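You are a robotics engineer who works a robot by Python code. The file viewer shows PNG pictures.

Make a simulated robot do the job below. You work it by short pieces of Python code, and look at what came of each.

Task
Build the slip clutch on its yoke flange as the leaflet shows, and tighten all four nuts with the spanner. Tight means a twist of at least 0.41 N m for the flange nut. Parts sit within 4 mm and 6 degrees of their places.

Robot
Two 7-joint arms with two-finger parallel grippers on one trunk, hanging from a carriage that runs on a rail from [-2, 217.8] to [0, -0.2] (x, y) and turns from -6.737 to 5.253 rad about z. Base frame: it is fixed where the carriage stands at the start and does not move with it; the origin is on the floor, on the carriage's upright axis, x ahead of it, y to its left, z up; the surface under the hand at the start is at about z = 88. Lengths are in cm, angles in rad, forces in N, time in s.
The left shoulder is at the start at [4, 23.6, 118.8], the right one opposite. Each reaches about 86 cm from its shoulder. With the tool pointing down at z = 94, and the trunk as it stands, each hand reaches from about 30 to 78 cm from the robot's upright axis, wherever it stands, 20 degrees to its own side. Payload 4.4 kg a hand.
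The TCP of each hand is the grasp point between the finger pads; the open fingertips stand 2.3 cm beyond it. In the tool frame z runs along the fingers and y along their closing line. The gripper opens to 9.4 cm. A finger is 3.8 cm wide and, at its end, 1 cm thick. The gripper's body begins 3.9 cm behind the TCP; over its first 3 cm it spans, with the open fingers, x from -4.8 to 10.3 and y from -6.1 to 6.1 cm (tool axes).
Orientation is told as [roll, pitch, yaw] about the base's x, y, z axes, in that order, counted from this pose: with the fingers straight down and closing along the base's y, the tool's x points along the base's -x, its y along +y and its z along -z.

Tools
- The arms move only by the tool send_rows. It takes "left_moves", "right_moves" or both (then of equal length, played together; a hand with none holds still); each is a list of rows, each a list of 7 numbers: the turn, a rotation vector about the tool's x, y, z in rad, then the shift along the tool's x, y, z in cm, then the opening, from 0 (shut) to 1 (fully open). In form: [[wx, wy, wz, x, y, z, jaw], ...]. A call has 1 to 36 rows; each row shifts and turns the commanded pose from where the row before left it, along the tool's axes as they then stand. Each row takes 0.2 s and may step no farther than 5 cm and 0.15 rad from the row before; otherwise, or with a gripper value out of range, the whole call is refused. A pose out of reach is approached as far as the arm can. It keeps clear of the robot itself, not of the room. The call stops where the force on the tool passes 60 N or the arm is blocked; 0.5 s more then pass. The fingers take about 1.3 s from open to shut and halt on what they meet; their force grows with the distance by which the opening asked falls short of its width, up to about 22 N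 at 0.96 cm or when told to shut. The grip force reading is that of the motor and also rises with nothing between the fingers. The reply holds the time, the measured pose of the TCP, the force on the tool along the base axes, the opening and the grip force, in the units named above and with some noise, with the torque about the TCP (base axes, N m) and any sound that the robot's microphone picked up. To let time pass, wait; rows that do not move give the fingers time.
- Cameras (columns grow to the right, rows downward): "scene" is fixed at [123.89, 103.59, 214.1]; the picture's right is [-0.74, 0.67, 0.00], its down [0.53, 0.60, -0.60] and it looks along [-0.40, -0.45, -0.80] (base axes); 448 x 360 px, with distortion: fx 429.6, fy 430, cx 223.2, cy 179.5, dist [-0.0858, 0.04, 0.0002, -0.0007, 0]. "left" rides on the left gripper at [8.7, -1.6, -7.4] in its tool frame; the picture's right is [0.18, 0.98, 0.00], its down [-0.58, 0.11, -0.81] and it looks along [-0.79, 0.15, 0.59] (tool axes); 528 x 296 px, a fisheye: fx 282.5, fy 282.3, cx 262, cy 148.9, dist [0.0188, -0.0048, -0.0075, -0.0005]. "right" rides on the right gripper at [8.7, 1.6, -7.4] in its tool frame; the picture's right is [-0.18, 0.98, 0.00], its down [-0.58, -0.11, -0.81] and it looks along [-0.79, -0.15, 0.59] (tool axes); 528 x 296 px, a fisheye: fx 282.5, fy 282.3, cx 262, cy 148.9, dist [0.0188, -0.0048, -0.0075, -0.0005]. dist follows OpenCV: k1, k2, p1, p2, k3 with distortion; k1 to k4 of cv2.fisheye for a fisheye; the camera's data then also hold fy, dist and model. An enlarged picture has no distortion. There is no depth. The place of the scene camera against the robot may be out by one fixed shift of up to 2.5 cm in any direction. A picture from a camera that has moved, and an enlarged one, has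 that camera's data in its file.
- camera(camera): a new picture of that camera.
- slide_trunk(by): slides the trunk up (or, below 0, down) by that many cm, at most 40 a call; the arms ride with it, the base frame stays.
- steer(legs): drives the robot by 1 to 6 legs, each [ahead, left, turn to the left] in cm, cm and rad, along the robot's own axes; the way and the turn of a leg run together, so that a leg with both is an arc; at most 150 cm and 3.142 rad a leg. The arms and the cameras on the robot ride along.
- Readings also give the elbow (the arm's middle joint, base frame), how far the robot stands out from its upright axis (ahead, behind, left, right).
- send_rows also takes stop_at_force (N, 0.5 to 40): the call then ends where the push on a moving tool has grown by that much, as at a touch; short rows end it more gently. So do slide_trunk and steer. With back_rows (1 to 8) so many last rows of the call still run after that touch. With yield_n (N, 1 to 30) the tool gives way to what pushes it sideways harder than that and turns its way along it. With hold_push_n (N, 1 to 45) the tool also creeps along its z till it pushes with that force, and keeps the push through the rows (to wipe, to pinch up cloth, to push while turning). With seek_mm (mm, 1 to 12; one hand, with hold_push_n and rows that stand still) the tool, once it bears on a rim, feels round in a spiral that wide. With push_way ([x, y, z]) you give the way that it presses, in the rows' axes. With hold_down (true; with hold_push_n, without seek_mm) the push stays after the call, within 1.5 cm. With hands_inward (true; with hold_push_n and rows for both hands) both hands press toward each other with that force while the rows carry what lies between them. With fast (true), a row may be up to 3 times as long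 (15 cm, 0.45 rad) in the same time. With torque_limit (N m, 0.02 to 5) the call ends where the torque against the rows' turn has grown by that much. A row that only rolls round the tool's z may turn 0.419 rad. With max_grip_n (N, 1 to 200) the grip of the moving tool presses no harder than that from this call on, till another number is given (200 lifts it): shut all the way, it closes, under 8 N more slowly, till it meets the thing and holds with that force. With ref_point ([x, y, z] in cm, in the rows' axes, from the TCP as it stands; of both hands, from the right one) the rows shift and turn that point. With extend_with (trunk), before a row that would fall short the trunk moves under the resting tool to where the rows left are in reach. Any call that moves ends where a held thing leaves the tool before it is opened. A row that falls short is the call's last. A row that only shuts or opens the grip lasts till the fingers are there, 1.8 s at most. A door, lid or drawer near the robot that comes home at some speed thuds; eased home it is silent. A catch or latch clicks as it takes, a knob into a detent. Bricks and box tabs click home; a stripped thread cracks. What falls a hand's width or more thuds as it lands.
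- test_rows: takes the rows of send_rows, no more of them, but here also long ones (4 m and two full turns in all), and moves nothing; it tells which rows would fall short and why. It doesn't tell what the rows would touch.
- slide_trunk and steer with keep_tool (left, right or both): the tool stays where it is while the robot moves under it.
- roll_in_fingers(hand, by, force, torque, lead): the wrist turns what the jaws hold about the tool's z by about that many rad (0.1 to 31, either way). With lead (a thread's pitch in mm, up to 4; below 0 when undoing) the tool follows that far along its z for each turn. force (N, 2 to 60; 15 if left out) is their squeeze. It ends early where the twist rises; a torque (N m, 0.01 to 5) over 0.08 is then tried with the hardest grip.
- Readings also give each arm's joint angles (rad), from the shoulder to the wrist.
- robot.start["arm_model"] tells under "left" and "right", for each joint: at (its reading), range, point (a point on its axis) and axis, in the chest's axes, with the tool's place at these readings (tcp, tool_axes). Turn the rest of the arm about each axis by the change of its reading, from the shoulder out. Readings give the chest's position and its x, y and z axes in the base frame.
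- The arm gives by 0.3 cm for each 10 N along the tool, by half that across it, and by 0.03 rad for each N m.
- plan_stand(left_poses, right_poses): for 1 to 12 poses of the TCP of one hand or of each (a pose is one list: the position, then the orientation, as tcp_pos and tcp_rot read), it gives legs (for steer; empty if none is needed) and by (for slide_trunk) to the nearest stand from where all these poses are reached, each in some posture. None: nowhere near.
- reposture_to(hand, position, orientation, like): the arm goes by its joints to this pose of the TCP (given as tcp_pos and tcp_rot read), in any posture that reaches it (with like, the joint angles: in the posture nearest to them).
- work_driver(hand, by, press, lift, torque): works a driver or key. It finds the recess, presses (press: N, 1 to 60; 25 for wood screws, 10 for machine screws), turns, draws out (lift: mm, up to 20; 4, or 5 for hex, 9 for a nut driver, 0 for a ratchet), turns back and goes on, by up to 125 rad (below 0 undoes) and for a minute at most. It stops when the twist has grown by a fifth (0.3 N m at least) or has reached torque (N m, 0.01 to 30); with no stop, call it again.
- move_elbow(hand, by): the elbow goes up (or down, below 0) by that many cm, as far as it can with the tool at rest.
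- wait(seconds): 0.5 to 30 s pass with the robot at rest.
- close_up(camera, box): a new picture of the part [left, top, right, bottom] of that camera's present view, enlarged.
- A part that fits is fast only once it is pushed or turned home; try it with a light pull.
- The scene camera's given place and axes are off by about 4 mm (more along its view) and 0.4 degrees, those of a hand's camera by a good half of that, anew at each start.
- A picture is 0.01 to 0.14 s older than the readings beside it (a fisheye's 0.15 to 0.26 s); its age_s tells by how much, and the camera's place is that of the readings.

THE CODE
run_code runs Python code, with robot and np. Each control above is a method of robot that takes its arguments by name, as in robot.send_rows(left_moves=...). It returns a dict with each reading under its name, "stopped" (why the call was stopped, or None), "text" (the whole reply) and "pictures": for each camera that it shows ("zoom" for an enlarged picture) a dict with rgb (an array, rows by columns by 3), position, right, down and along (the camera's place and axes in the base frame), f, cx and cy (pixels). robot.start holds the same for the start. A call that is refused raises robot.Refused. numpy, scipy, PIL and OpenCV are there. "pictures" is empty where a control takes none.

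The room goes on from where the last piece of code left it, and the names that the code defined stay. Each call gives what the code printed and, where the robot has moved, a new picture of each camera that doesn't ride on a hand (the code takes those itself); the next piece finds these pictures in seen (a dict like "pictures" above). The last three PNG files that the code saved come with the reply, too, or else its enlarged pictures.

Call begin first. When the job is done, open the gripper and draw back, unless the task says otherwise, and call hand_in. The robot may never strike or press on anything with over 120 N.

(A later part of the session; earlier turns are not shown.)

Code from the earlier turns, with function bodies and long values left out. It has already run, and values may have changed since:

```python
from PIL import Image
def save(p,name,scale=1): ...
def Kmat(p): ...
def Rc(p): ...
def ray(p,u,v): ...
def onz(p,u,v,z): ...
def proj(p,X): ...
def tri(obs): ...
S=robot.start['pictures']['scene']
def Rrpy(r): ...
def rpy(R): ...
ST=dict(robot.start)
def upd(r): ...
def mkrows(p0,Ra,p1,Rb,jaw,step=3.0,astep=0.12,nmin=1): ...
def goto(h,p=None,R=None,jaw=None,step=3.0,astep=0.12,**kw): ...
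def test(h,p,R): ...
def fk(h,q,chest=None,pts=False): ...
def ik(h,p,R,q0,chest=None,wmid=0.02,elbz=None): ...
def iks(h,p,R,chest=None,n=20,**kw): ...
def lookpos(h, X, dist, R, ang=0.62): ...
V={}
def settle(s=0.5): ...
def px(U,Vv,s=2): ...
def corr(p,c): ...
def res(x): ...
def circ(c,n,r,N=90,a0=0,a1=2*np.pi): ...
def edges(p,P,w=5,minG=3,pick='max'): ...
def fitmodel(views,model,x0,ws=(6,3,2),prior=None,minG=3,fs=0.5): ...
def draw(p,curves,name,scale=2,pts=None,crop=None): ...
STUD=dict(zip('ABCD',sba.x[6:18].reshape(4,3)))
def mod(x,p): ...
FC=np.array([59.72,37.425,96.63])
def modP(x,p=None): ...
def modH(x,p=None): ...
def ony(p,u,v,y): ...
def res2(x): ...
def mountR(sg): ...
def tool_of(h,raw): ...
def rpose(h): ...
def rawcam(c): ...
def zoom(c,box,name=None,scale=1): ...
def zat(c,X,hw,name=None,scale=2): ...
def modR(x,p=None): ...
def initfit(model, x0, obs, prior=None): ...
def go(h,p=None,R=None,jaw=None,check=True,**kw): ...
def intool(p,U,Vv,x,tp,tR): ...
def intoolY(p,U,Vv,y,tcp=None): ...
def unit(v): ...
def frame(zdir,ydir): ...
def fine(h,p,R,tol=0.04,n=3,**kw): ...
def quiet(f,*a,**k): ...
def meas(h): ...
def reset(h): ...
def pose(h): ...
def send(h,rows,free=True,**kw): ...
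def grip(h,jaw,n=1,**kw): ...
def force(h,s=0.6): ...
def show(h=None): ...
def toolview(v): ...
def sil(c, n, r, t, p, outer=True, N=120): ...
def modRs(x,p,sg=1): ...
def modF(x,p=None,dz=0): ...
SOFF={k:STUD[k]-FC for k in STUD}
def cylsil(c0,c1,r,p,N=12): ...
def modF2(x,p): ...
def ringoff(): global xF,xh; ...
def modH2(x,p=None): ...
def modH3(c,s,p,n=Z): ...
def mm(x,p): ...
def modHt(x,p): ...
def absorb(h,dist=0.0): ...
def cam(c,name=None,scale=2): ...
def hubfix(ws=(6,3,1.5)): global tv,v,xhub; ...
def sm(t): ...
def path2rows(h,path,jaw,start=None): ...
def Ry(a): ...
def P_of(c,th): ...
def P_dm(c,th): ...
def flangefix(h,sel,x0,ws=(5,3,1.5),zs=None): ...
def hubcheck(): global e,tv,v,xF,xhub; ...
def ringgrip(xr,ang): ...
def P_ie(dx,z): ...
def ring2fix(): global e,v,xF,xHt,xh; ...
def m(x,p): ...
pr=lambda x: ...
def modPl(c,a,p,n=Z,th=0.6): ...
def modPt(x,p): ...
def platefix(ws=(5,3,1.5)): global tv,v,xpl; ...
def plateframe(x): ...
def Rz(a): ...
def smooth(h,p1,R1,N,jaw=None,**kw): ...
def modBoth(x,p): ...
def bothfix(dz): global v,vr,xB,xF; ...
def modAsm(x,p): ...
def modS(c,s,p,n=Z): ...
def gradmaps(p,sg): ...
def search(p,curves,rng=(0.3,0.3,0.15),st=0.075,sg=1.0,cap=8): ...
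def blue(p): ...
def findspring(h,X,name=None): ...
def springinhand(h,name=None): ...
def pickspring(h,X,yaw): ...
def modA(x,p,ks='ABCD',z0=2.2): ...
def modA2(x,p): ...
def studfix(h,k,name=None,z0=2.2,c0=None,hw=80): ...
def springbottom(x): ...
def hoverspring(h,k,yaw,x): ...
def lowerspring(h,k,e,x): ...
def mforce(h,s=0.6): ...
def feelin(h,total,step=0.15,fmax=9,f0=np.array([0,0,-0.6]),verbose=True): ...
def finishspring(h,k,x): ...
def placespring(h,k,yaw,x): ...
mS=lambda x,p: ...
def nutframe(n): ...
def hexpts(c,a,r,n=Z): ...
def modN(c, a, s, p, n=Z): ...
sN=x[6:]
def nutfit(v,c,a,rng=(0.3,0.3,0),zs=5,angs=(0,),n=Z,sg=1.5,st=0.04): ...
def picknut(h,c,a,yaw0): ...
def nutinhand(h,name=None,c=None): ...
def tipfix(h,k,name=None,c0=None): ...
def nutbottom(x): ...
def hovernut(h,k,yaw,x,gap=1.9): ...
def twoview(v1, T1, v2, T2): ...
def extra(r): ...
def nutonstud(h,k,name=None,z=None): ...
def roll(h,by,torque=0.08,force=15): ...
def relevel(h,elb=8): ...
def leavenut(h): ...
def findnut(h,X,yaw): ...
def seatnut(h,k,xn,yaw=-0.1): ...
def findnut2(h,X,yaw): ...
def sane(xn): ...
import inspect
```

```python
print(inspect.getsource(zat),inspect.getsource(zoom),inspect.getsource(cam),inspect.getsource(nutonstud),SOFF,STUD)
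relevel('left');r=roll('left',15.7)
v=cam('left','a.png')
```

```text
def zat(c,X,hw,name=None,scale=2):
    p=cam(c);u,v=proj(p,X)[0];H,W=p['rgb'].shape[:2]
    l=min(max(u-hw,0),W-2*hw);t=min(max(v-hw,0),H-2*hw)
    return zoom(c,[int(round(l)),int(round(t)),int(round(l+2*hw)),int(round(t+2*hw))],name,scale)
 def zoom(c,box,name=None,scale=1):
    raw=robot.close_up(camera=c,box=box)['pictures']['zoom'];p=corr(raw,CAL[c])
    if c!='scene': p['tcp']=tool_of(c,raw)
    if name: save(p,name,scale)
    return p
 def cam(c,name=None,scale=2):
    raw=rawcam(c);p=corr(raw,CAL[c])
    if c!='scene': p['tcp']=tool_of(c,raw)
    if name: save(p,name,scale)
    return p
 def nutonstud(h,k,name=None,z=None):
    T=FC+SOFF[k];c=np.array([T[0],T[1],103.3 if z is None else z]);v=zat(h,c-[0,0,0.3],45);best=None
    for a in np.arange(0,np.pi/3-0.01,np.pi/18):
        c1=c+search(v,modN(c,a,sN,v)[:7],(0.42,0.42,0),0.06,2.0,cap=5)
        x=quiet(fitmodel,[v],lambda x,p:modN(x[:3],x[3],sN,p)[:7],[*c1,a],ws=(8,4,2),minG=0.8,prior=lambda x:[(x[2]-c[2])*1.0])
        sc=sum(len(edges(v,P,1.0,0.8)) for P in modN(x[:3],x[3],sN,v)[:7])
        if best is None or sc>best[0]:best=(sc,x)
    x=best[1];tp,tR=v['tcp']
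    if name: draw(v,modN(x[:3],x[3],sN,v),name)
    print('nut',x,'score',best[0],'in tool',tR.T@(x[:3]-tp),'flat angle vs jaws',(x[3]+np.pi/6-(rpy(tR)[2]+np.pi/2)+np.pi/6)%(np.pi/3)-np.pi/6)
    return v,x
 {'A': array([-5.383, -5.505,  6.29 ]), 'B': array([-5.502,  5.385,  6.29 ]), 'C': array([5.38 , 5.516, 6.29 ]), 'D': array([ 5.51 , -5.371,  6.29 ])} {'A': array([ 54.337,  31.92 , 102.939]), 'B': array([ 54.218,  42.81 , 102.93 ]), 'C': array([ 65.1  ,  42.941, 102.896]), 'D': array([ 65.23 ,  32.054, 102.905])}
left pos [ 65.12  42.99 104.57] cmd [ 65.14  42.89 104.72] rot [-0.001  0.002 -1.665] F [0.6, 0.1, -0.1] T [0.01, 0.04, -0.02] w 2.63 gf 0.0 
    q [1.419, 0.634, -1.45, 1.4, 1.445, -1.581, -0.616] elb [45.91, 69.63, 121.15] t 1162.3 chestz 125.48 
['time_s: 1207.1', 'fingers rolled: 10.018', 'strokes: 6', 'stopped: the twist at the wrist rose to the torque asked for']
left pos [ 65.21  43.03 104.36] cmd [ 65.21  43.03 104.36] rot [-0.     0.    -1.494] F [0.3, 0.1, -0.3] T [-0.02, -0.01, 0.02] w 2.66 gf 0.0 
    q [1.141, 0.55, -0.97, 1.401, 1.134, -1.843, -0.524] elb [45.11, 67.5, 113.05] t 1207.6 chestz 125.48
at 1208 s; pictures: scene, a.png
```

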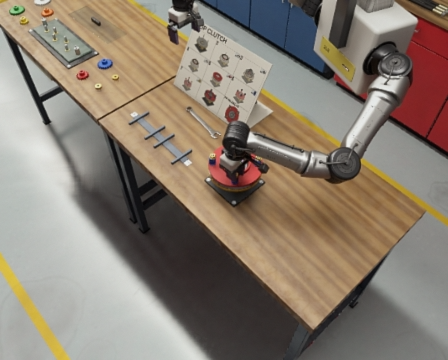

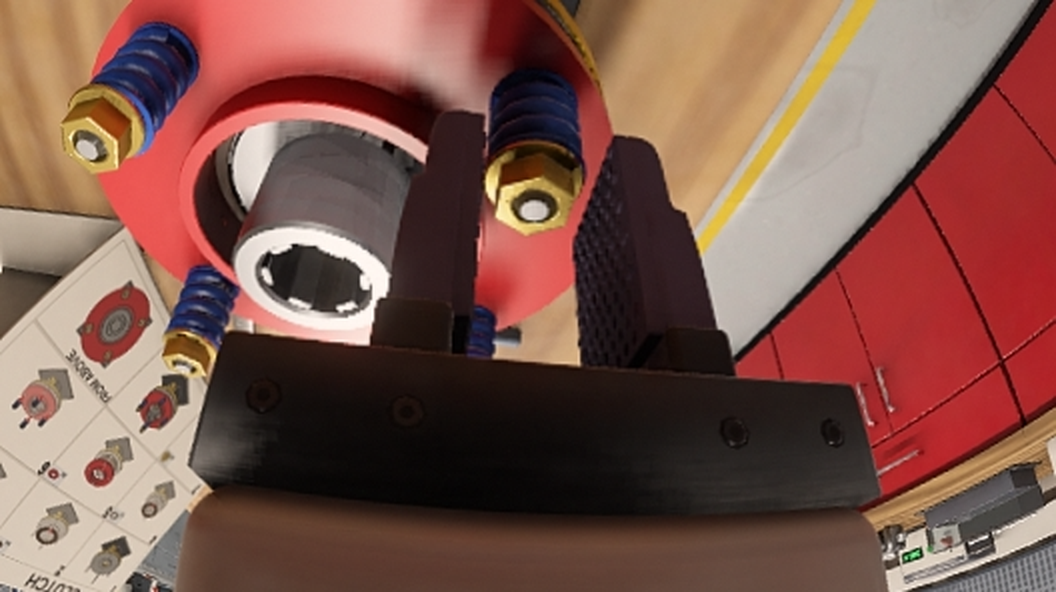

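```python
upd(robot.move_elbow(hand='left',by=8));reset('left')
leavenut('left');show('left')
v=cam('left','a.png')
v2=cam('right','b.png');show('right')
print(ST['robot x, y, heading'])
```

```text
left pos [ 65.1   43.19 110.34] cmd [ 65.15  43.12 110.36] rot [-0.     0.001 -1.494] F [0.2, -0.4, 0.5] T [-0.01, 0.0, 0.01] w 3.16 gf 0.1 
    q [1.503, 0.642, -1.417, 1.415, 1.499, -1.674, -0.438] elb [46.43, 70.05, 123.62] t 1210.9 chestz 125.22 
right pos [ 47.3   -2.89 125.84] cmd [ 47.33  -2.84 125.93] rot [ 0.004 -0.001 -1.491] F [-1.0, 1.0, -0.2] T [0.01, -0.02, 0.0] w 9.38 gf 0.0 
    q [2.039, 0.705, -1.831, 1.468, -1.23, 1.655, -1.21] elb [16.65, -13.96, 138.28] t 1210.9 chestz 125.22 
[-0.33, 38.46, -0.29]
at 1211 s; pictures: scene, a.png, b.png
```

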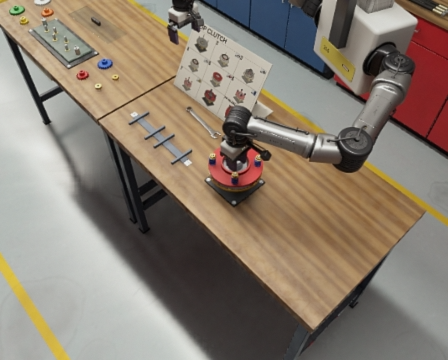

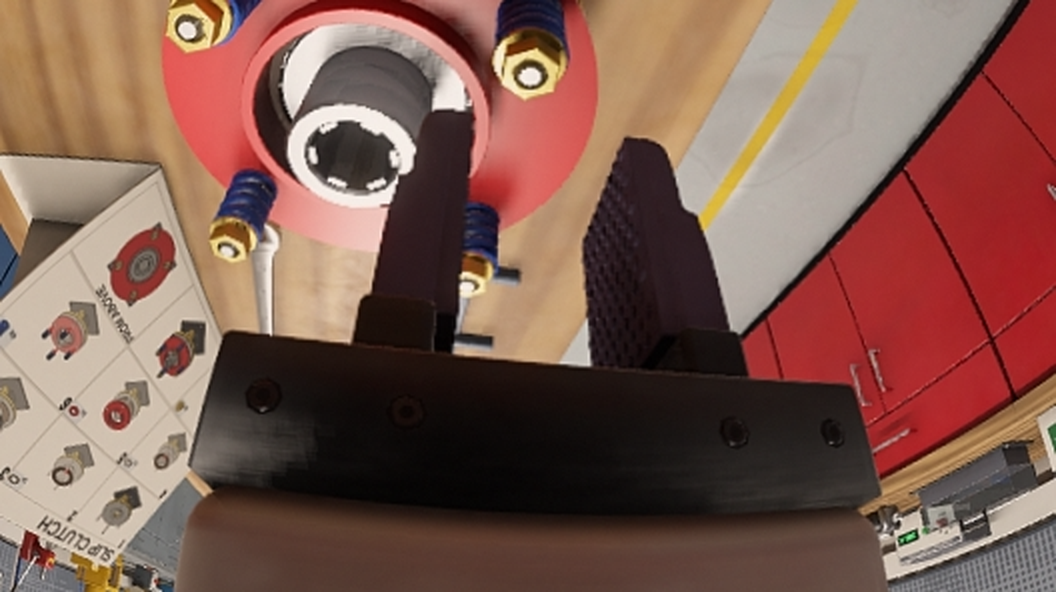

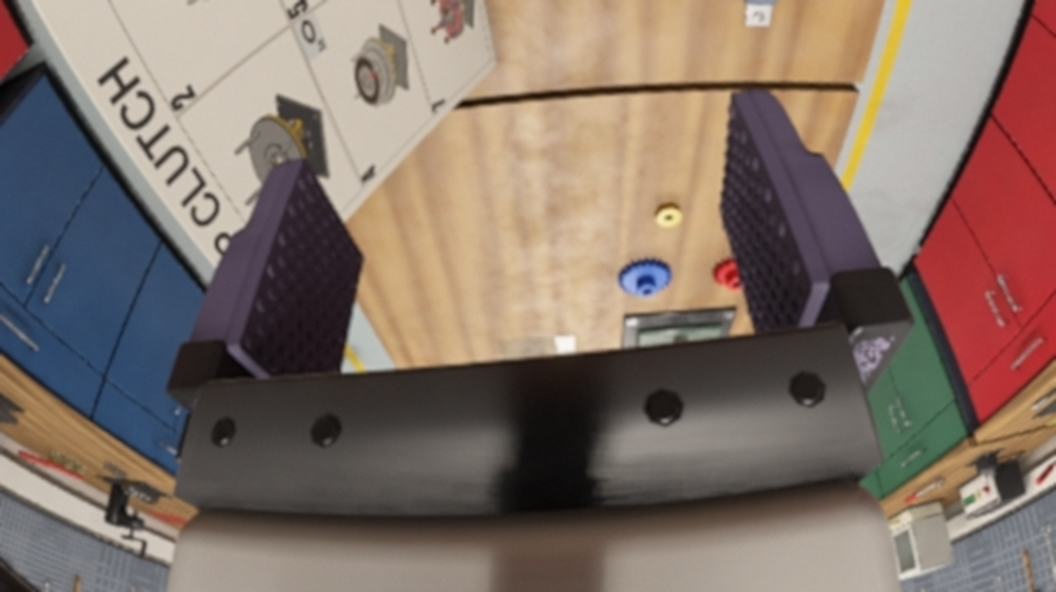

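```python
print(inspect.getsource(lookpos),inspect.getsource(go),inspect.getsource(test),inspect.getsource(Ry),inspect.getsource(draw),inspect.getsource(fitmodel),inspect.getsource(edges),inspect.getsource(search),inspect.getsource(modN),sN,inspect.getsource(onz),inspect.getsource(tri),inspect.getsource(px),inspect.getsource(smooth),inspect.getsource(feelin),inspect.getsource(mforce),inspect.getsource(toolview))
goto('left',[65.1,46,118],jaw=1.0)
R=Rrpy([0,0,-1.57])
for R in [Rrpy([0,0,-1.57]),Rrpy([0,0,-1.57])@Ry(0.5),Rrpy([0,0,-1.57])@Ry(-0.5)]:
    print(R[:,2],R@np.array([-0.79,-0.15,0.59]))
```

```text
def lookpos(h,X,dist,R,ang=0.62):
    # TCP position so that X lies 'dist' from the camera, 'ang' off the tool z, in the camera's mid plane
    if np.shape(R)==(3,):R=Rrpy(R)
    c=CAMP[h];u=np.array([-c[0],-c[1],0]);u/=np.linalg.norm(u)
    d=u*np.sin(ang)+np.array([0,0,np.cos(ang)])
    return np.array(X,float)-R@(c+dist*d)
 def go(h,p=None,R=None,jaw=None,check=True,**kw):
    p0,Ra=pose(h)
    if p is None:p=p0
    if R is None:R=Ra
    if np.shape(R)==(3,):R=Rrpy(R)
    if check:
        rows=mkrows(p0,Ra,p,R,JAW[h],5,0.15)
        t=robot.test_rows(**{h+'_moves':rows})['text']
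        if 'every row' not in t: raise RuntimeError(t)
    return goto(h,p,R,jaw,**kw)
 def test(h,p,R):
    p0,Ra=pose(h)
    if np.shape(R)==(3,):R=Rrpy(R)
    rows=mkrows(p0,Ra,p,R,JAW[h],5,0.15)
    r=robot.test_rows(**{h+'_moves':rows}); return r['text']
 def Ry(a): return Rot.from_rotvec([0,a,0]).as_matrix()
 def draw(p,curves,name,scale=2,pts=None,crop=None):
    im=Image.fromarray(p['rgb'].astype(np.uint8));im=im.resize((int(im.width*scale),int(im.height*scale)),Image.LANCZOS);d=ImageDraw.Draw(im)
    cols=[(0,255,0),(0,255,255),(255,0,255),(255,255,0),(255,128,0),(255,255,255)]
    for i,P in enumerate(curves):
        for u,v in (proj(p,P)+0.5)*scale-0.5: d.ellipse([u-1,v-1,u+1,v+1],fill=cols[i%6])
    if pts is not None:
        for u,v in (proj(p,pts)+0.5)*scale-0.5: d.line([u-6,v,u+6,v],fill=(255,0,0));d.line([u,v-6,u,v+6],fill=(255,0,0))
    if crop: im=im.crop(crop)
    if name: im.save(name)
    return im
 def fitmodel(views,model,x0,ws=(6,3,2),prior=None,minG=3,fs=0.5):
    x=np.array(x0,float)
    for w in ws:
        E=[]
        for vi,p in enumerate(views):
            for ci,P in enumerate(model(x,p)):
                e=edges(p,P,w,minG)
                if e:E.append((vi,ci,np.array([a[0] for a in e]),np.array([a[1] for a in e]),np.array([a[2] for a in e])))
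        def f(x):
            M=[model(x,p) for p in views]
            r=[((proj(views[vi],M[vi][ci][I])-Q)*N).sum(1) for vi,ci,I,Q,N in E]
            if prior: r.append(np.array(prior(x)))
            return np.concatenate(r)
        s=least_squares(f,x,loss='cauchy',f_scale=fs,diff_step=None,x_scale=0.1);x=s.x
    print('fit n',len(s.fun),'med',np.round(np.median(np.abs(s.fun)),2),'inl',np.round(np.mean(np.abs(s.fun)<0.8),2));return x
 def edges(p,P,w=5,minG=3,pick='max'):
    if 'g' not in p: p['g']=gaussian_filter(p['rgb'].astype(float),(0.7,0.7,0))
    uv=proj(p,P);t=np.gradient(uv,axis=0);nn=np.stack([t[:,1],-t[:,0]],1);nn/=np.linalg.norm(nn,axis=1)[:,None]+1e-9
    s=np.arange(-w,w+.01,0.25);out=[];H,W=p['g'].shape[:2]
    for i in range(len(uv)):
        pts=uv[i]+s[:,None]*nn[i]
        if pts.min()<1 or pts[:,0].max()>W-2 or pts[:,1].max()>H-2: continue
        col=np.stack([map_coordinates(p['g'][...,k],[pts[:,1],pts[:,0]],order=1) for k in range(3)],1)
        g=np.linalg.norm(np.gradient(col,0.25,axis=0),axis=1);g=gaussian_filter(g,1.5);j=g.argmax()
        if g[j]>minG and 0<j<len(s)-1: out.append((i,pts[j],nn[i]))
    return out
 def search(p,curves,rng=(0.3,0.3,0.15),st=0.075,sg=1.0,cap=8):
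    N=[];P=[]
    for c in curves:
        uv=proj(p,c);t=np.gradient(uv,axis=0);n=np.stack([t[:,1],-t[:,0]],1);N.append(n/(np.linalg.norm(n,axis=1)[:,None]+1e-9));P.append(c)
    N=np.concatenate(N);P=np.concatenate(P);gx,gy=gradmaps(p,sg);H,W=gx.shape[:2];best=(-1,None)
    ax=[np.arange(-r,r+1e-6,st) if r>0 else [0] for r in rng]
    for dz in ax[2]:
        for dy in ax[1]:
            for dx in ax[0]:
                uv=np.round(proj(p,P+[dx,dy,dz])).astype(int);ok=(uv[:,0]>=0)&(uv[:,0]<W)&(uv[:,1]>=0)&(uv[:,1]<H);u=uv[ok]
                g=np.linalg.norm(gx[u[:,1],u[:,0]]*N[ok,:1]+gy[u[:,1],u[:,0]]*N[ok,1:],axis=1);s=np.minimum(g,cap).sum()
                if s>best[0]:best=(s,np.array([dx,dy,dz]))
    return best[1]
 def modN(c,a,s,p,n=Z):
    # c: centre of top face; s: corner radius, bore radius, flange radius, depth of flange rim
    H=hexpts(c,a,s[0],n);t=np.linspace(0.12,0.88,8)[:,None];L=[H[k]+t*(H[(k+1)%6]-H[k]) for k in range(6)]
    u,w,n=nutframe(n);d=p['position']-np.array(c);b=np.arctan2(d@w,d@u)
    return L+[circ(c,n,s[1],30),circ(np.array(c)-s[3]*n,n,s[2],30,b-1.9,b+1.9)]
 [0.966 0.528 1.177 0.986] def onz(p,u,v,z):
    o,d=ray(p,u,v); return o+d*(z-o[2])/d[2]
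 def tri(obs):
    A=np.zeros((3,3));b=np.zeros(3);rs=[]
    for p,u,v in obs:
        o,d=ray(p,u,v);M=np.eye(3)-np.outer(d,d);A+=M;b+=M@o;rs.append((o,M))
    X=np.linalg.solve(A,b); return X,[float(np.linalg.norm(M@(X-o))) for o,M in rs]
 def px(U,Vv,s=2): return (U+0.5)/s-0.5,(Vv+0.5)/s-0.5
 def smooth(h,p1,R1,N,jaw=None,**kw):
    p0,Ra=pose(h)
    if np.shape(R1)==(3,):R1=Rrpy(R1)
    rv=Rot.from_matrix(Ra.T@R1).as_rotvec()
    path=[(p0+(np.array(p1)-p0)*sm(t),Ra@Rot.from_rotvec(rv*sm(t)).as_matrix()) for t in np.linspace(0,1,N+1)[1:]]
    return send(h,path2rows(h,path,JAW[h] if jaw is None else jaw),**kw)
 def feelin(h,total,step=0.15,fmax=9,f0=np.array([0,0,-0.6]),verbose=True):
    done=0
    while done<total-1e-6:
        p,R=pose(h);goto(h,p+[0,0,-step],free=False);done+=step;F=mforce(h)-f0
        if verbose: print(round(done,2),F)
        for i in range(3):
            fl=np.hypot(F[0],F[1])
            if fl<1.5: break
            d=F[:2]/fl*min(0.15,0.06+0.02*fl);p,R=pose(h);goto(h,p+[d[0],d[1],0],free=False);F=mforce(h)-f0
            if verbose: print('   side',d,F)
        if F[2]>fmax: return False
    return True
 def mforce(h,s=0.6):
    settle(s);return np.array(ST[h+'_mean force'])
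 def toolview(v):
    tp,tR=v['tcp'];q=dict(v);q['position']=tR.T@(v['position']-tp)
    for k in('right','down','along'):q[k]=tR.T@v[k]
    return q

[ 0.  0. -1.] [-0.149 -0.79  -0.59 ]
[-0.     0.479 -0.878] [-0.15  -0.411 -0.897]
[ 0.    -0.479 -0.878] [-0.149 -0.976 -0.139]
at 1212 s; pictures: scene
```

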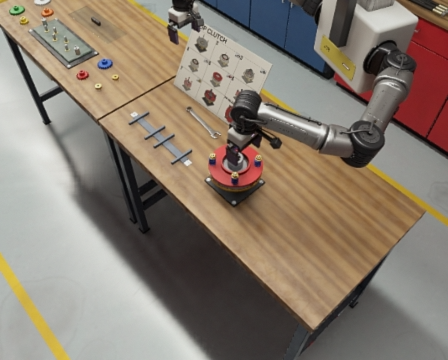

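```python
R=Rrpy([0,0,-1.57])@Ry(0.5)
p=lookpos('right',[47.3,5.3,88.3],32,R);print(p,test('right',p,R))
go('right',p,R);settle();show('right')
V['sp1']=cam('right','a.png')
```

```text
[ 49.063   4.776 109.258] every row is in reach
right pos [ 48.98   4.82 109.18] cmd [ 49.     4.83 109.18] rot [-0.002  0.499 -1.574] F [0.3, 0.5, 0.3] T [-0.01, 0.03, 0.0] w 9.38 gf 0.0 
    q [1.637, 0.726, -1.744, 1.511, -1.047, 1.234, -1.192] elb [18.89, -15.17, 127.55] t 1214.5 chestz 125.95
at 1214 s; pictures: scene, a.png
```

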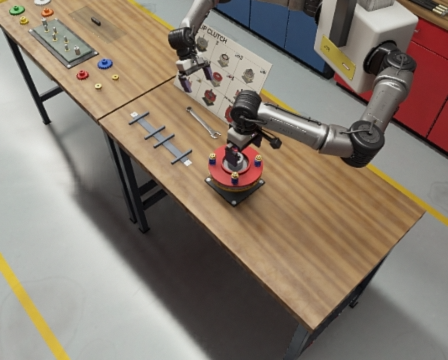

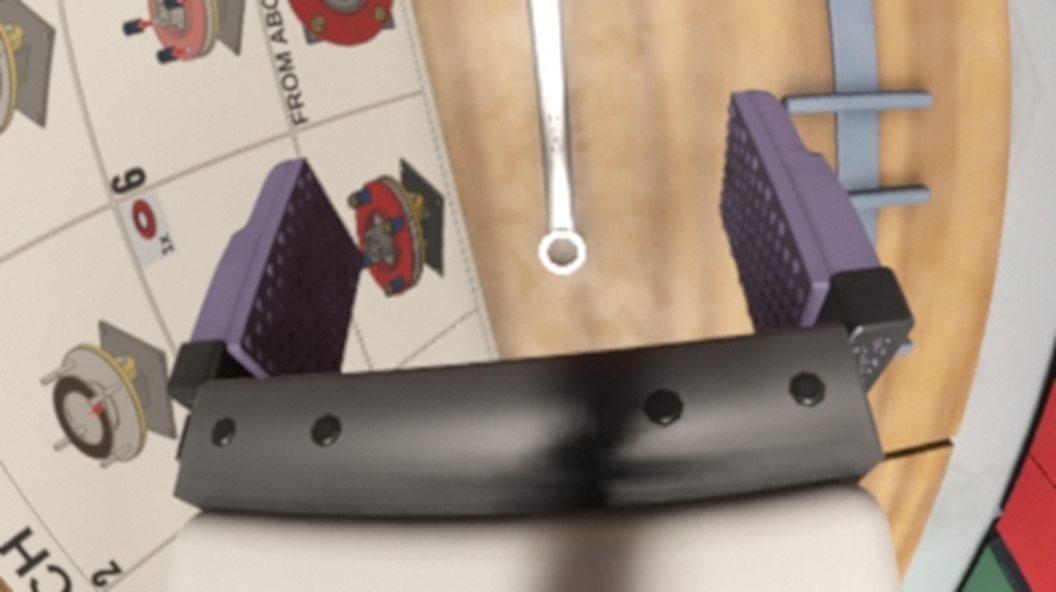

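```python
v=V['sp1'];print(onz(v,*px(562,252),88.8),onz(v,*px(545,2),88.6))
R=Rrpy([0,0,-1.57])@Ry(0.5)
go('right',lookpos('right',[47.3,8.5,88.3],32,R),R);settle();V['sp2']=cam('right','a.png');show('right')
p=lookpos('right',[47.0,-4,88.5],19,R,0.66);print(p)
go('right',p,R);settle();show('right')
V['sp3']=zat('right',np.array([47,-4,88.5]),45,'b.png')
```

```text
[48.125 -2.92  88.8  ] [49.258 11.294 88.6  ]
right pos [ 49.06   7.9  109.2 ] cmd [ 49.07   7.95 109.24] rot [-0.001  0.499 -1.574] F [0.4, 0.6, 0.1] T [0.01, 0.04, 0.01] w 9.38 gf 0.1 
    q [1.637, 0.689, -1.742, 1.552, -1.066, 1.197, -1.119] elb [20.32, -14.38, 127.38] t 1215.9 chestz 125.96 
[47.508 -5.228 96.5  ]
STOPPED: stopped in row 7 (right hand): the arm was blocked (forearm on something outside); the commanded pose is now the measured one
right pos [48.2  -5.24 97.51] cmd [48.19 -5.27 97.47] rot [ 0.037  0.498 -1.554] F [0.8, -0.5, 0.3] T [-0.02, 0.04, 0.01] w 9.38 gf 0.2 
    q [1.445, 0.775, -1.815, 1.265, -1.025, 1.145, -1.576] elb [17.18, -16.61, 122.64] t 1219.4 chestz 126.76
at 1219 s; hardest press of base, trunk or arm so far: 62 N; pictures: scene, a.png, b.png
```

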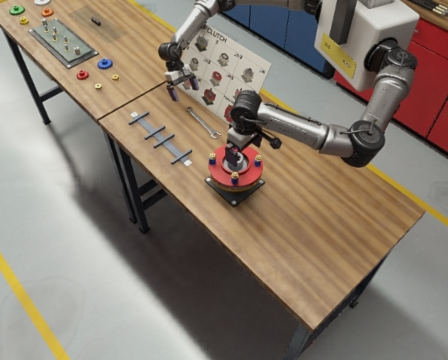

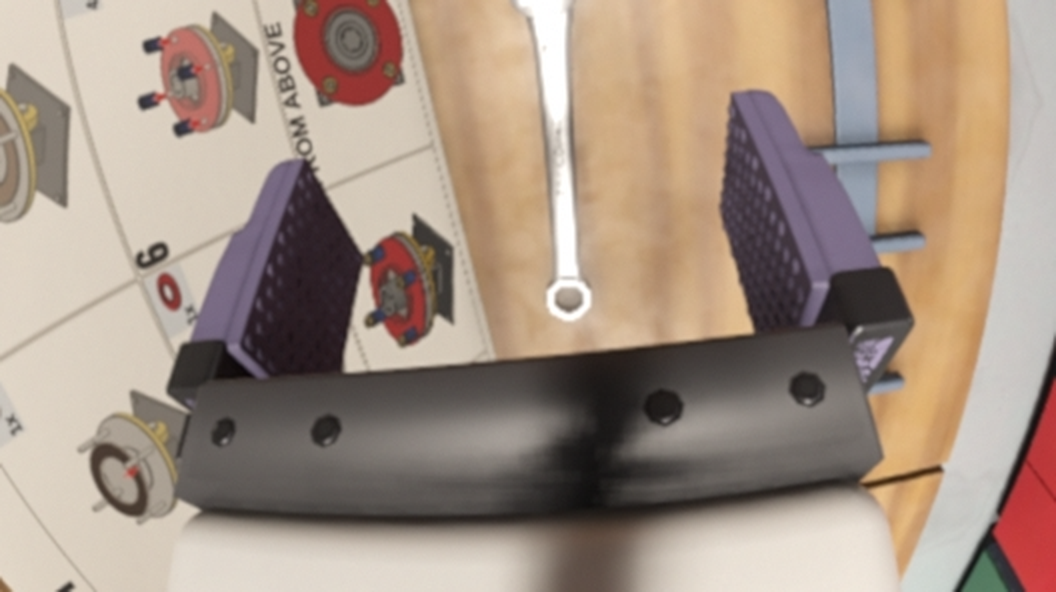

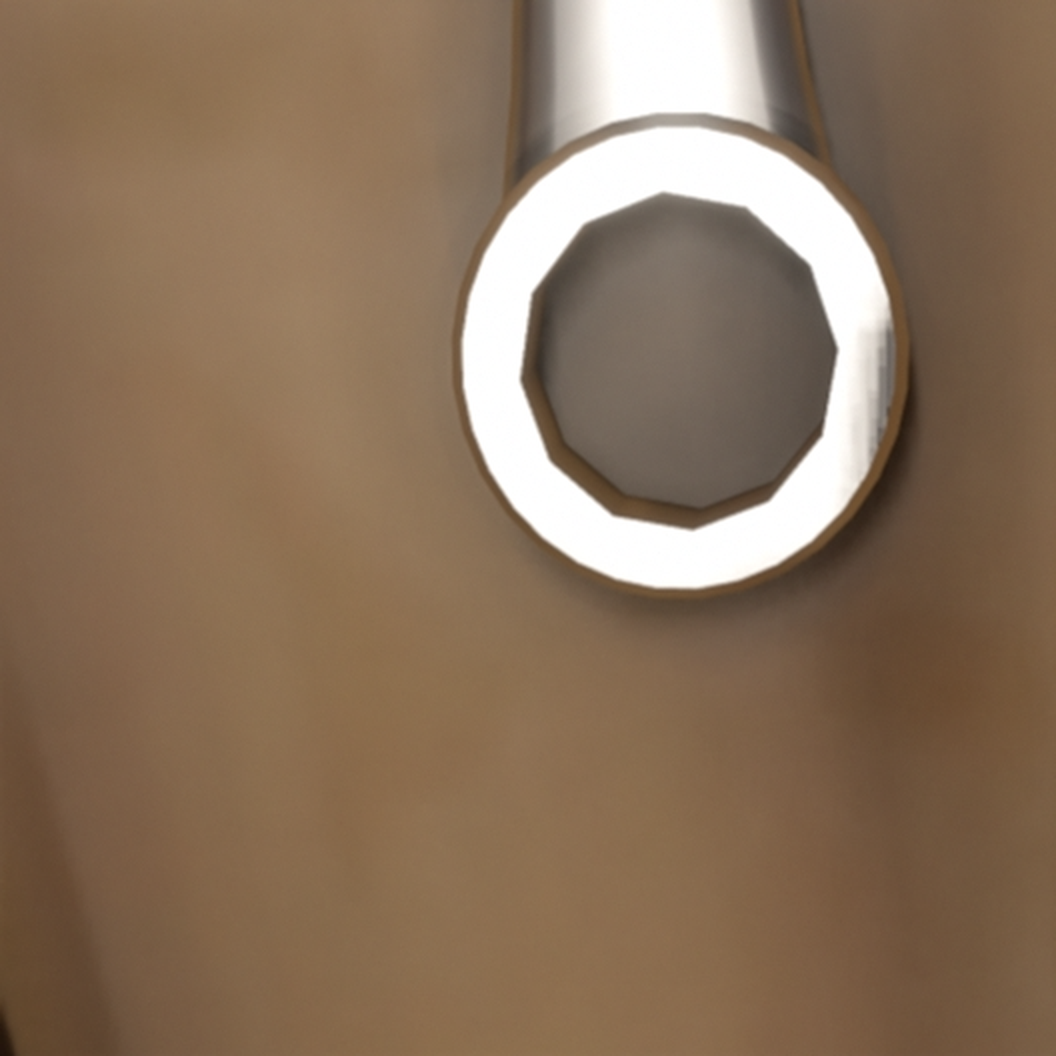

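```python
p,R=pose('right')
goto('right',p+[1,0,5],step=1.5);show('right')
goto('right',[49,4,112],Rrpy([0,0,-1.57])@Ry(0.5));settle();show('right')
s=cam('scene')
a=S['rgb'][10:150,160:290];b=s['rgb'][10:150,160:290]
Image.fromarray(np.hstack([a,b]).astype(np.uint8)).resize((1300,700),Image.LANCZOS).save('a.png')
go('right',V['sp1']['tcp'][0],V['sp1']['tcp'][1]);settle();show('right')
v=cam('right','b.png');print(onz(v,*px(562,252),88.8))
d=np.abs(v['rgb'].astype(float)-V['sp1']['rgb']).sum(2);Image.fromarray(np.clip(d,0,255).astype(np.uint8)).resize((1056,592)).save('c.png')
```

```text
right pos [ 49.17  -5.37 102.32] cmd [ 49.18  -5.32 102.4 ] rot [ 0.036  0.499 -1.554] F [-0.2, -0.3, 1.5] T [0.03, 0.0, -0.01] w 9.38 gf 0.0 
    q [1.522, 0.782, -1.78, 1.279, -1.021, 1.232, -1.525] elb [17.19, -16.51, 124.18] t 1220.7 chestz 126.34 
right pos [ 48.96   4.04 111.92] cmd [ 48.98   4.03 111.97] rot [ 0.006  0.498 -1.571] F [0.3, 0.4, -0.7] T [0.03, 0.01, 0.01] w 9.38 gf 0.0 
    q [1.717, 0.735, -1.772, 1.506, -0.993, 1.267, -1.199] elb [18.32, -15.38, 128.77] t 1223.1 chestz 125.18 
right pos [ 48.86   4.88 109.1 ] cmd [ 48.88   4.87 109.11] rot [-0.002  0.504 -1.575] F [-0.6, -0.3, -0.2] T [0.0, 0.0, 0.0] w 9.38 gf 0.0 
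    q [1.669, 0.726, -1.778, 1.515, -1.018, 1.222, -1.199] elb [18.96, -15.16, 127.19] t 1224.3 chestz 125.18 
[48.007 -2.769 88.8  ]
at 1224 s; hardest press of base, trunk or arm so far: 62 N; pictures: scene, a.png, b.png, c.png
```

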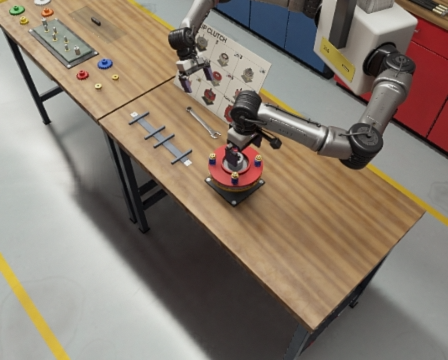

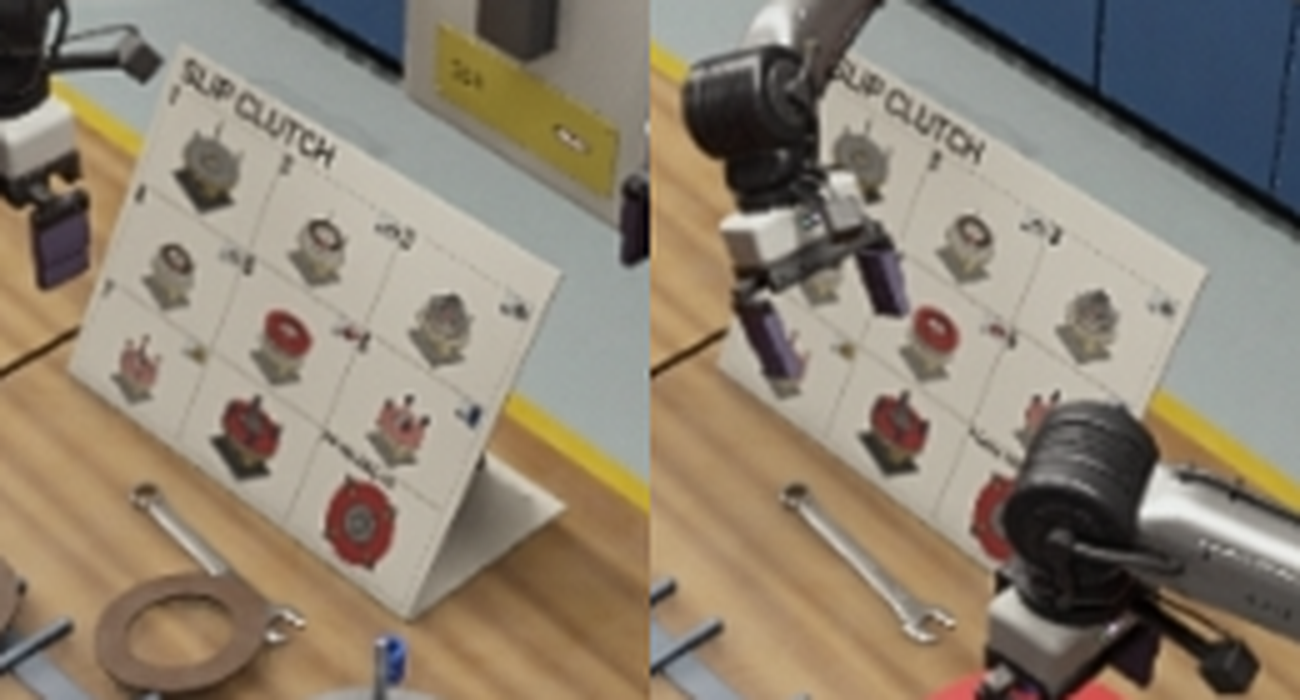

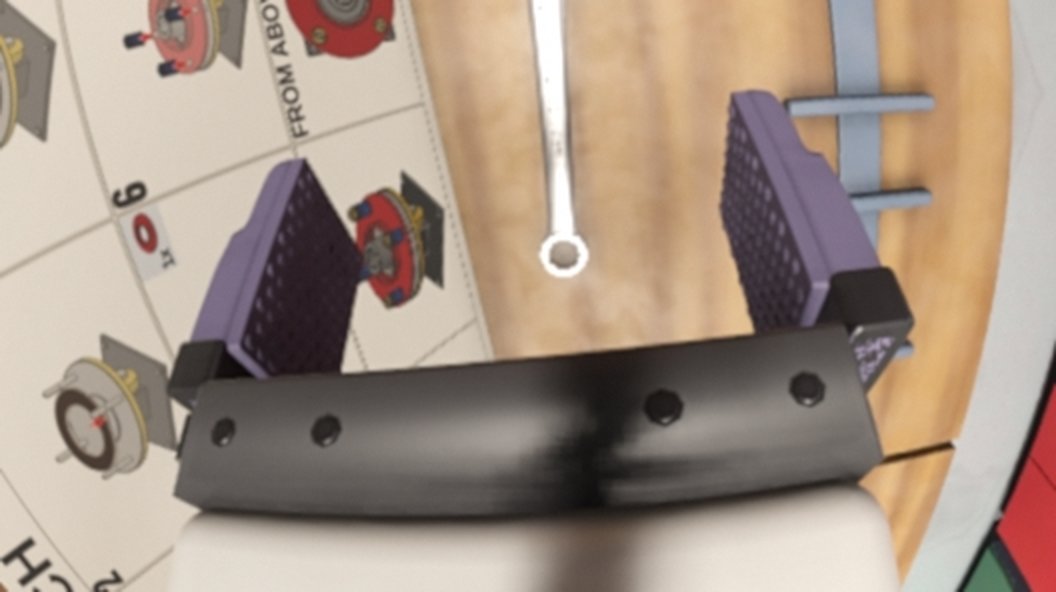

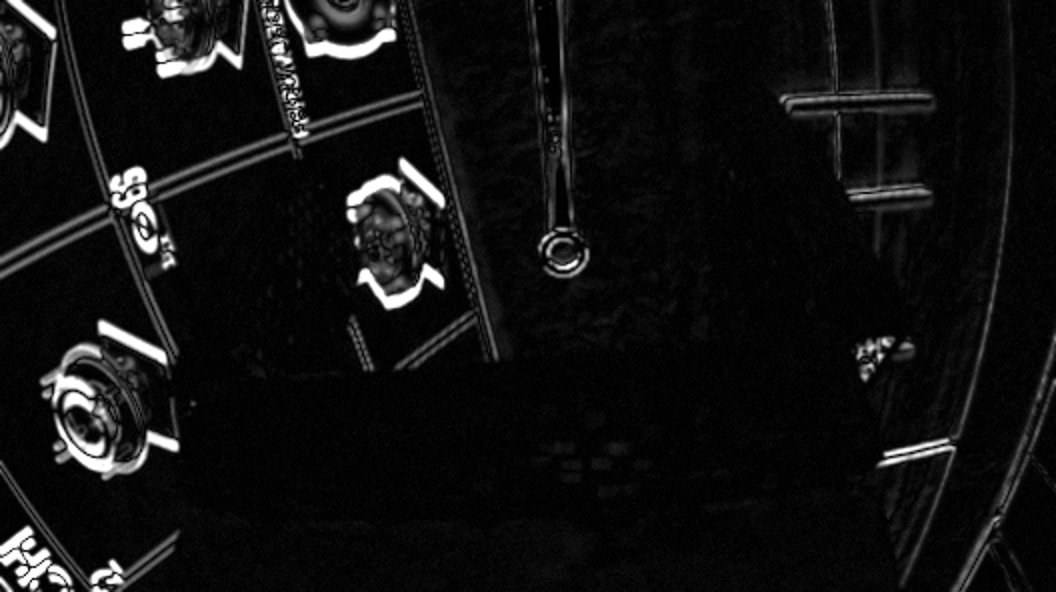

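```python
am=robot.start['arm_model']
print(am['right'])
print(ST['chest position'],ST['chest axes'],ST['trunk travel left (down, up)'])
bl=onz(S,173.6,84,88.1);br=onz(S,242,133.6,88.1);print(bl,br)
e=unit(br-bl)
for (u,v),b in (((196.0,18.2),bl),((272.2,64.0),br)):
    o,d=ray(S,u,v);t=((b-o)@e)/(d@e);print(o+t*d)
print(test('left',[48.8,6,105],Rrpy([0,0,-1.57])))
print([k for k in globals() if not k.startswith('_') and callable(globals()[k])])
```

```text
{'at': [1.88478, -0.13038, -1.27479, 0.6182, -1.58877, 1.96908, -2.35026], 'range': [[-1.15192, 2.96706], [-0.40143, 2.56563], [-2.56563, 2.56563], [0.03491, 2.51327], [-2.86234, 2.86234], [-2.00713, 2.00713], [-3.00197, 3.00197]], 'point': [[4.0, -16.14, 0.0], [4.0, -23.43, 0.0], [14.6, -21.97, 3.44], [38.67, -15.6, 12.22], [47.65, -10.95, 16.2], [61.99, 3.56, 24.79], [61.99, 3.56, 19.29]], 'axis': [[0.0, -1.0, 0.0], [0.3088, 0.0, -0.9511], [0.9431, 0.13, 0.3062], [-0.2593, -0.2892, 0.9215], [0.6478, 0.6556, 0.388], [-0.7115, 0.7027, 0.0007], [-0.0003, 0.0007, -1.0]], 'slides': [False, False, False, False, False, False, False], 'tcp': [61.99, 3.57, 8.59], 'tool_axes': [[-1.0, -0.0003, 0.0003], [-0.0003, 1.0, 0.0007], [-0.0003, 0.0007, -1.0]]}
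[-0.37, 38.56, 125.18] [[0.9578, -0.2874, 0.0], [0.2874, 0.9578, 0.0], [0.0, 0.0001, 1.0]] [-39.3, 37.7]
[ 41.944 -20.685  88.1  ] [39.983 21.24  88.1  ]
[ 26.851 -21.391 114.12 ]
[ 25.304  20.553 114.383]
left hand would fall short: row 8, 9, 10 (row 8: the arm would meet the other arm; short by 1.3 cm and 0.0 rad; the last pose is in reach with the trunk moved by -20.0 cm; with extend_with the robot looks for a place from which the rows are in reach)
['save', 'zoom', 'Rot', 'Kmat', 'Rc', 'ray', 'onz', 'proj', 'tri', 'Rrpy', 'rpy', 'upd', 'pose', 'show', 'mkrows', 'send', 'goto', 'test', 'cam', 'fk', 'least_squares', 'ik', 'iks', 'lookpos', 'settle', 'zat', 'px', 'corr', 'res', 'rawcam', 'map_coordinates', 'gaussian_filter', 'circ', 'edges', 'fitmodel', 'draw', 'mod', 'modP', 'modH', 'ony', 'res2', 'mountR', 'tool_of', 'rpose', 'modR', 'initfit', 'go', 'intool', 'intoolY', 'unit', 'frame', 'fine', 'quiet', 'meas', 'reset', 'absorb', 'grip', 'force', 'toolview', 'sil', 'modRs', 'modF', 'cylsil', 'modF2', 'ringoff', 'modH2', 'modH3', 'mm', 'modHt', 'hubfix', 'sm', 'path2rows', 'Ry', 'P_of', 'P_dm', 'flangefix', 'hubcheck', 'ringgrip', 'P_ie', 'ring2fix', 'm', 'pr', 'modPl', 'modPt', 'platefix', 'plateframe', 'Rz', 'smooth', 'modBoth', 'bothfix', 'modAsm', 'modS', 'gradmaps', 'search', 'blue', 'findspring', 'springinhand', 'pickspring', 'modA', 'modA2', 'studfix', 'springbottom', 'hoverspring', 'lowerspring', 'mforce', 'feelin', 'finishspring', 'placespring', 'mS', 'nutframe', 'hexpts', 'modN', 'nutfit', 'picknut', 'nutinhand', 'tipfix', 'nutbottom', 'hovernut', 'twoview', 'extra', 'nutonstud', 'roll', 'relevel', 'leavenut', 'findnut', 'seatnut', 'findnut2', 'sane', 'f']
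at 1224 s; hardest press of base, trunk or arm so far: 62 N; pictures: scene
```

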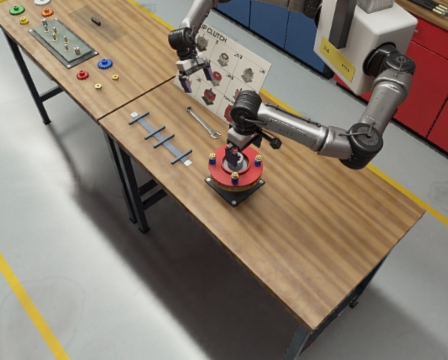

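```python
LT0,LT1=np.array([26.85,-22.0,114.3]),np.array([25.3,20.6,114.4]);LB0,LB1=np.array([41.95,-21.3,88.1]),np.array([40.0,21.2,88.1])
_u=np.linspace(0,1,44)[:,None,None];_w=np.linspace(0,1,31)[None,:,None]
LEAF=((LB0+(LB1-LB0)*_u)*(1-_w)+(LT0+(LT1-LT0)*_u)*_w).reshape(-1,3)
def segd(a,b,P):
    d=b-a;t=np.clip((P-a)@d/(d@d),0,1);return np.linalg.norm(P-a-t[:,None]*d,axis=1).min()
def clear(h):
    p,R=meas(h);w=p-16.2*R[:,2];e=np.array(ST[h+'_elbow']);c=np.array(ST['chest position']);A=np.array(ST['chest axes'])
    s=c+4*A[0]+(23.4 if h=='left' else -23.4)*A[1]
    cm=p+R@np.array([9.5,0,-8])
    print(h,'clearance to leaflet: upper %.1f fore %.1f hand %.1f cam %.1f'%(segd(s,e,LEAF),segd(e,w,LEAF),segd(w,p,LEAF),segd(cm,cm+1e-3,LEAF)))
clear('right')
go('right',[46,-16,128],Rrpy([0,0,-1.57]));show('right');clear('right')
print(test('left',[48.8,6,105],Rrpy([0,0,-1.57])))
print(test('left',[48.8,6,90.4],Rrpy([0,0,-1.57])))
print(ST['stands out'])
```

```text
right clearance to leaflet: upper 15.0 fore 11.8 hand 17.4 cam 23.3
right pos [ 46.29 -16.04 128.03] cmd [ 46.23 -16.03 128.02] rot [-0.    -0.002 -1.566] F [-0.4, 0.5, -0.7] T [-0.02, -0.02, -0.03] w 9.38 gf 0.0 
    q [2.049, 0.791, -1.859, 1.196, -1.285, 1.747, -1.485] elb [14.59, -16.11, 137.48] t 1226.8 chestz 125.31 
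right clearance to leaflet: upper 25.8 fore 25.2 hand 24.0 cam 29.5
every row is in reach
every row is in reach
[66.8, 9.4, 52.8, 55.3]
at 1227 s; hardest press of base, trunk or arm so far: 62 N; pictures: scene
```

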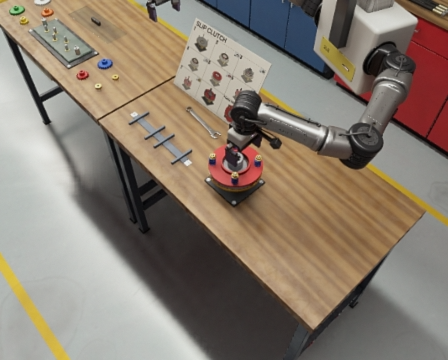

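```python
NUT={}
R=Rrpy([0,0,-1.5])@Ry(0.45)
ims=[]
for k in 'CDAB':
    T=FC+SOFF[k];p=lookpos('left',[T[0],T[1],102.75],19,R,0.62)
    go('left',p,R);settle();
    v,x=nutonstud('left',k,None,z=102.75);NUT[k]=x;V['snug'+k]=v
    print(k,'p',p,'off stud',x[:2]-T[:2],'corner',x[3]%(np.pi/3));clear('left')
    ims.append(np.array(draw(v,modN(x[:3],x[3],sN,v),None,scale=2).crop((228,228,828,828))))
Image.fromarray(np.vstack([np.hstack(ims[:2]),np.hstack(ims[2:])])).save('a.png')
```

```text
nut [ 65.408  42.864 102.285   0.594] score 40 in tool [-2.31   0.657  8.327] flat angle vs jaws -0.00018035807963501238
C p [ 64.815  41.352 110.949] off stud [ 0.308 -0.077] corner 0.5943899585250408
left clearance to leaflet: upper 41.8 fore 42.1 hand 38.4 cam 45.7
nut [ 65.572  31.759 101.878   0.706] score 39 in tool [-2.976  0.403  8.625] flat angle vs jaws 0.10876905346525778
D p [ 64.945  30.465 110.949] off stud [ 0.342 -0.295] corner 0.7056137924453652
left clearance to leaflet: upper 36.1 fore 36.5 hand 34.5 cam 41.1
nut [ 54.295  31.84  102.96    0.547] score 40 in tool [-1.982  0.317  7.906] flat angle vs jaws -0.04988570207859755
A p [ 54.052  30.331 110.949] off stud [-0.042 -0.08 ] corner 0.5469796494739688
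left clearance to leaflet: upper 39.1 fore 31.0 hand 25.2 cam 32.1
nut [ 54.141  42.835 102.811   0.277] score 50 in tool [-2.12   0.31   8.182] flat angle vs jaws -0.3154421999438778
B p [ 53.933  41.221 110.949] off stud [-0.077  0.026] corner 0.27655643884577796
left clearance to leaflet: upper 43.0 fore 33.9 hand 31.0 cam 38.4
at 1234 s; hardest press of base, trunk or arm so far: 62 N; pictures: scene, a.png
```

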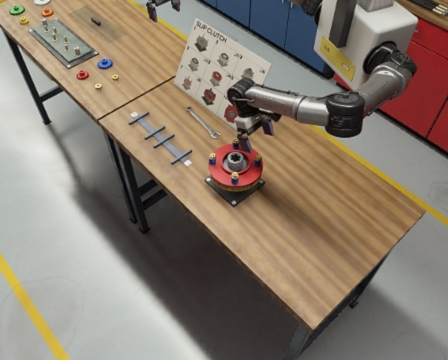

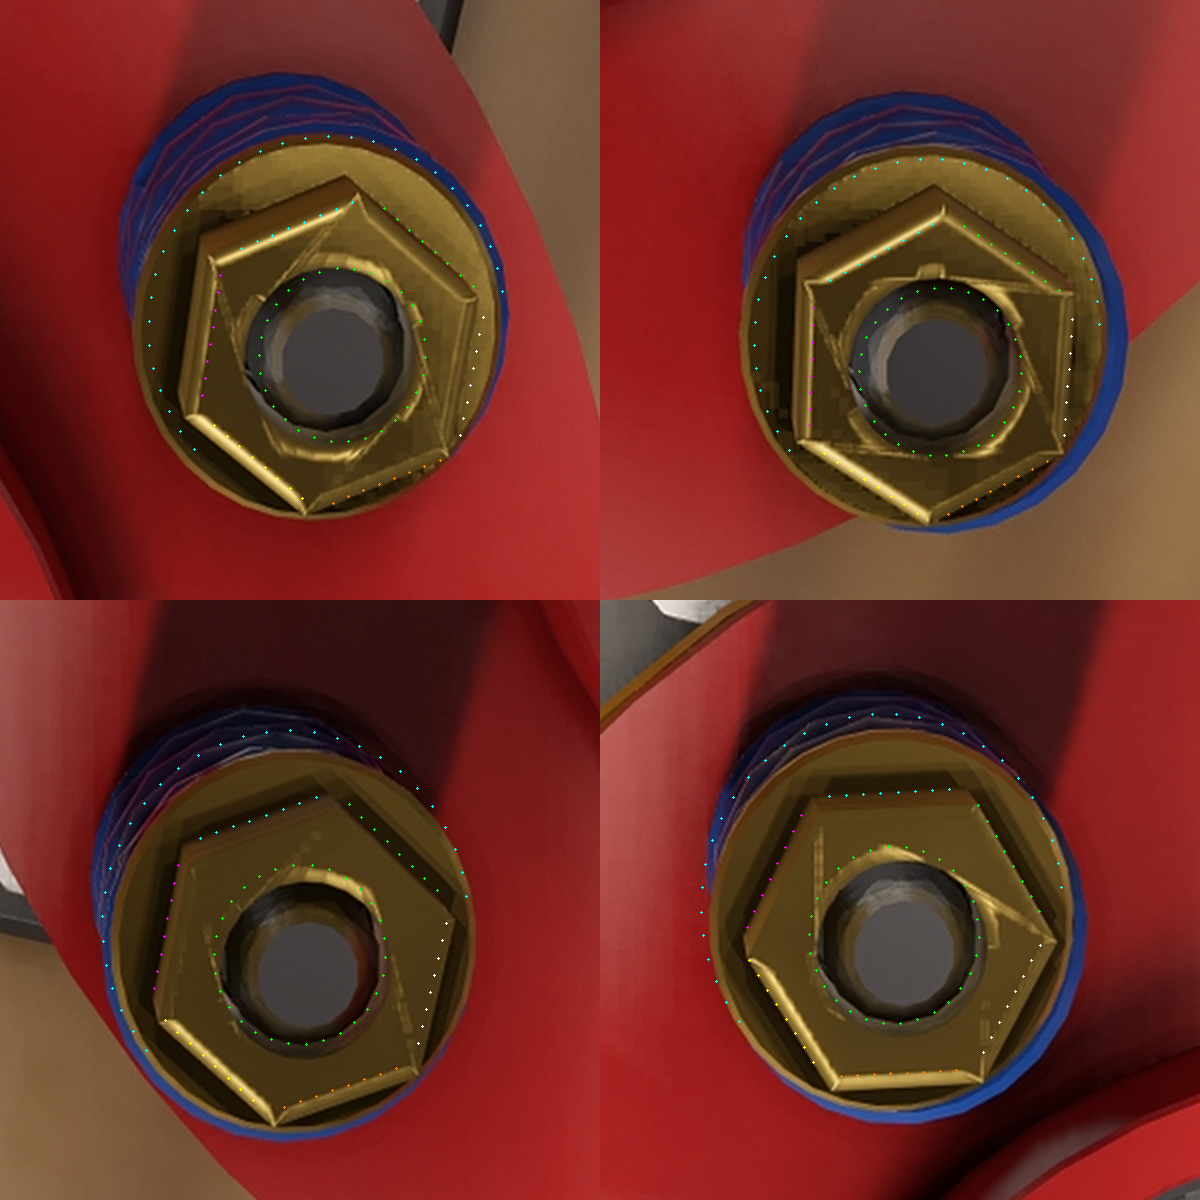

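```python
go('left',[56,36,116],Rrpy([0,0,-1.57])@Ry(0.45))
r=upd(robot.steer(legs=[[0,0,-0.3]]));print(extra(r),ST['robot x, y, heading']);settle();reset('left');reset('right');show('left');show('right');clear('left');clear('right')
R=Rrpy([0,0,-1.57])@Ry(0.45)
p=lookpos('left',[49.3,14.5,88.5],32,R,0.62);print(p)
go('left',p+[0,0,5],R);clear('left');go('left',p,R);settle();show('left');clear('left')
V['sp4']=cam('left','a.png')
```

```text
['time_s: 1236.0', 'hardest press of base, trunk or arm so far: 62 N', 'stops so far: 1'] [-0.53, 38.19, -0.584]
left pos [ 52.78  20.19 115.99] cmd [ 52.78  20.19 115.99] rot [ 0.     0.453 -1.858] F [1.0, -0.2, 0.1] T [-0.01, 0.01, 0.0] w 9.39 gf 0.0 
    q [1.927, 0.344, -1.965, 1.515, 1.834, -1.78, -0.216] elb [50.01, 45.47, 136.84] t 1236.5 chestz 125.5 
right pos [ 28.77 -27.08 128.06] cmd [ 28.77 -27.08 128.06] rot [-0.    -0.001 -1.856] F [-0.6, 0.3, -0.3] T [0.02, 0.0, 0.03] w 9.38 gf 0.1 
    q [2.047, 0.792, -1.861, 1.201, -1.286, 1.744, -1.484] elb [-1.83, -17.77, 137.76] t 1236.5 chestz 125.5 
left clearance to leaflet: upper 35.2 fore 29.9 hand 24.7 cam 31.8
right clearance to leaflet: upper 36.2 fore 29.0 hand 14.8 cam 22.3
[ 47.537  15.021 109.458]
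left clearance to leaflet: upper 32.6 fore 26.0 hand 19.1 cam 24.8
left pos [ 47.52  14.98 109.36] cmd [ 47.53  15.01 109.4 ] rot [ 0.002  0.445 -1.569] F [0.3, 0.3, -0.4] T [-0.03, 0.02, -0.02] w 9.39 gf 0.0 
    q [1.796, 0.192, -1.962, 1.41, 1.916, -1.714, 0.138] elb [48.86, 39.7, 132.97] t 1238.9 chestz 125.48 
left clearance to leaflet: upper 31.7 fore 23.6 hand 16.7 cam 22.4
at 1239 s; hardest press of base, trunk or arm so far: 62 N; pictures: scene, a.png
```

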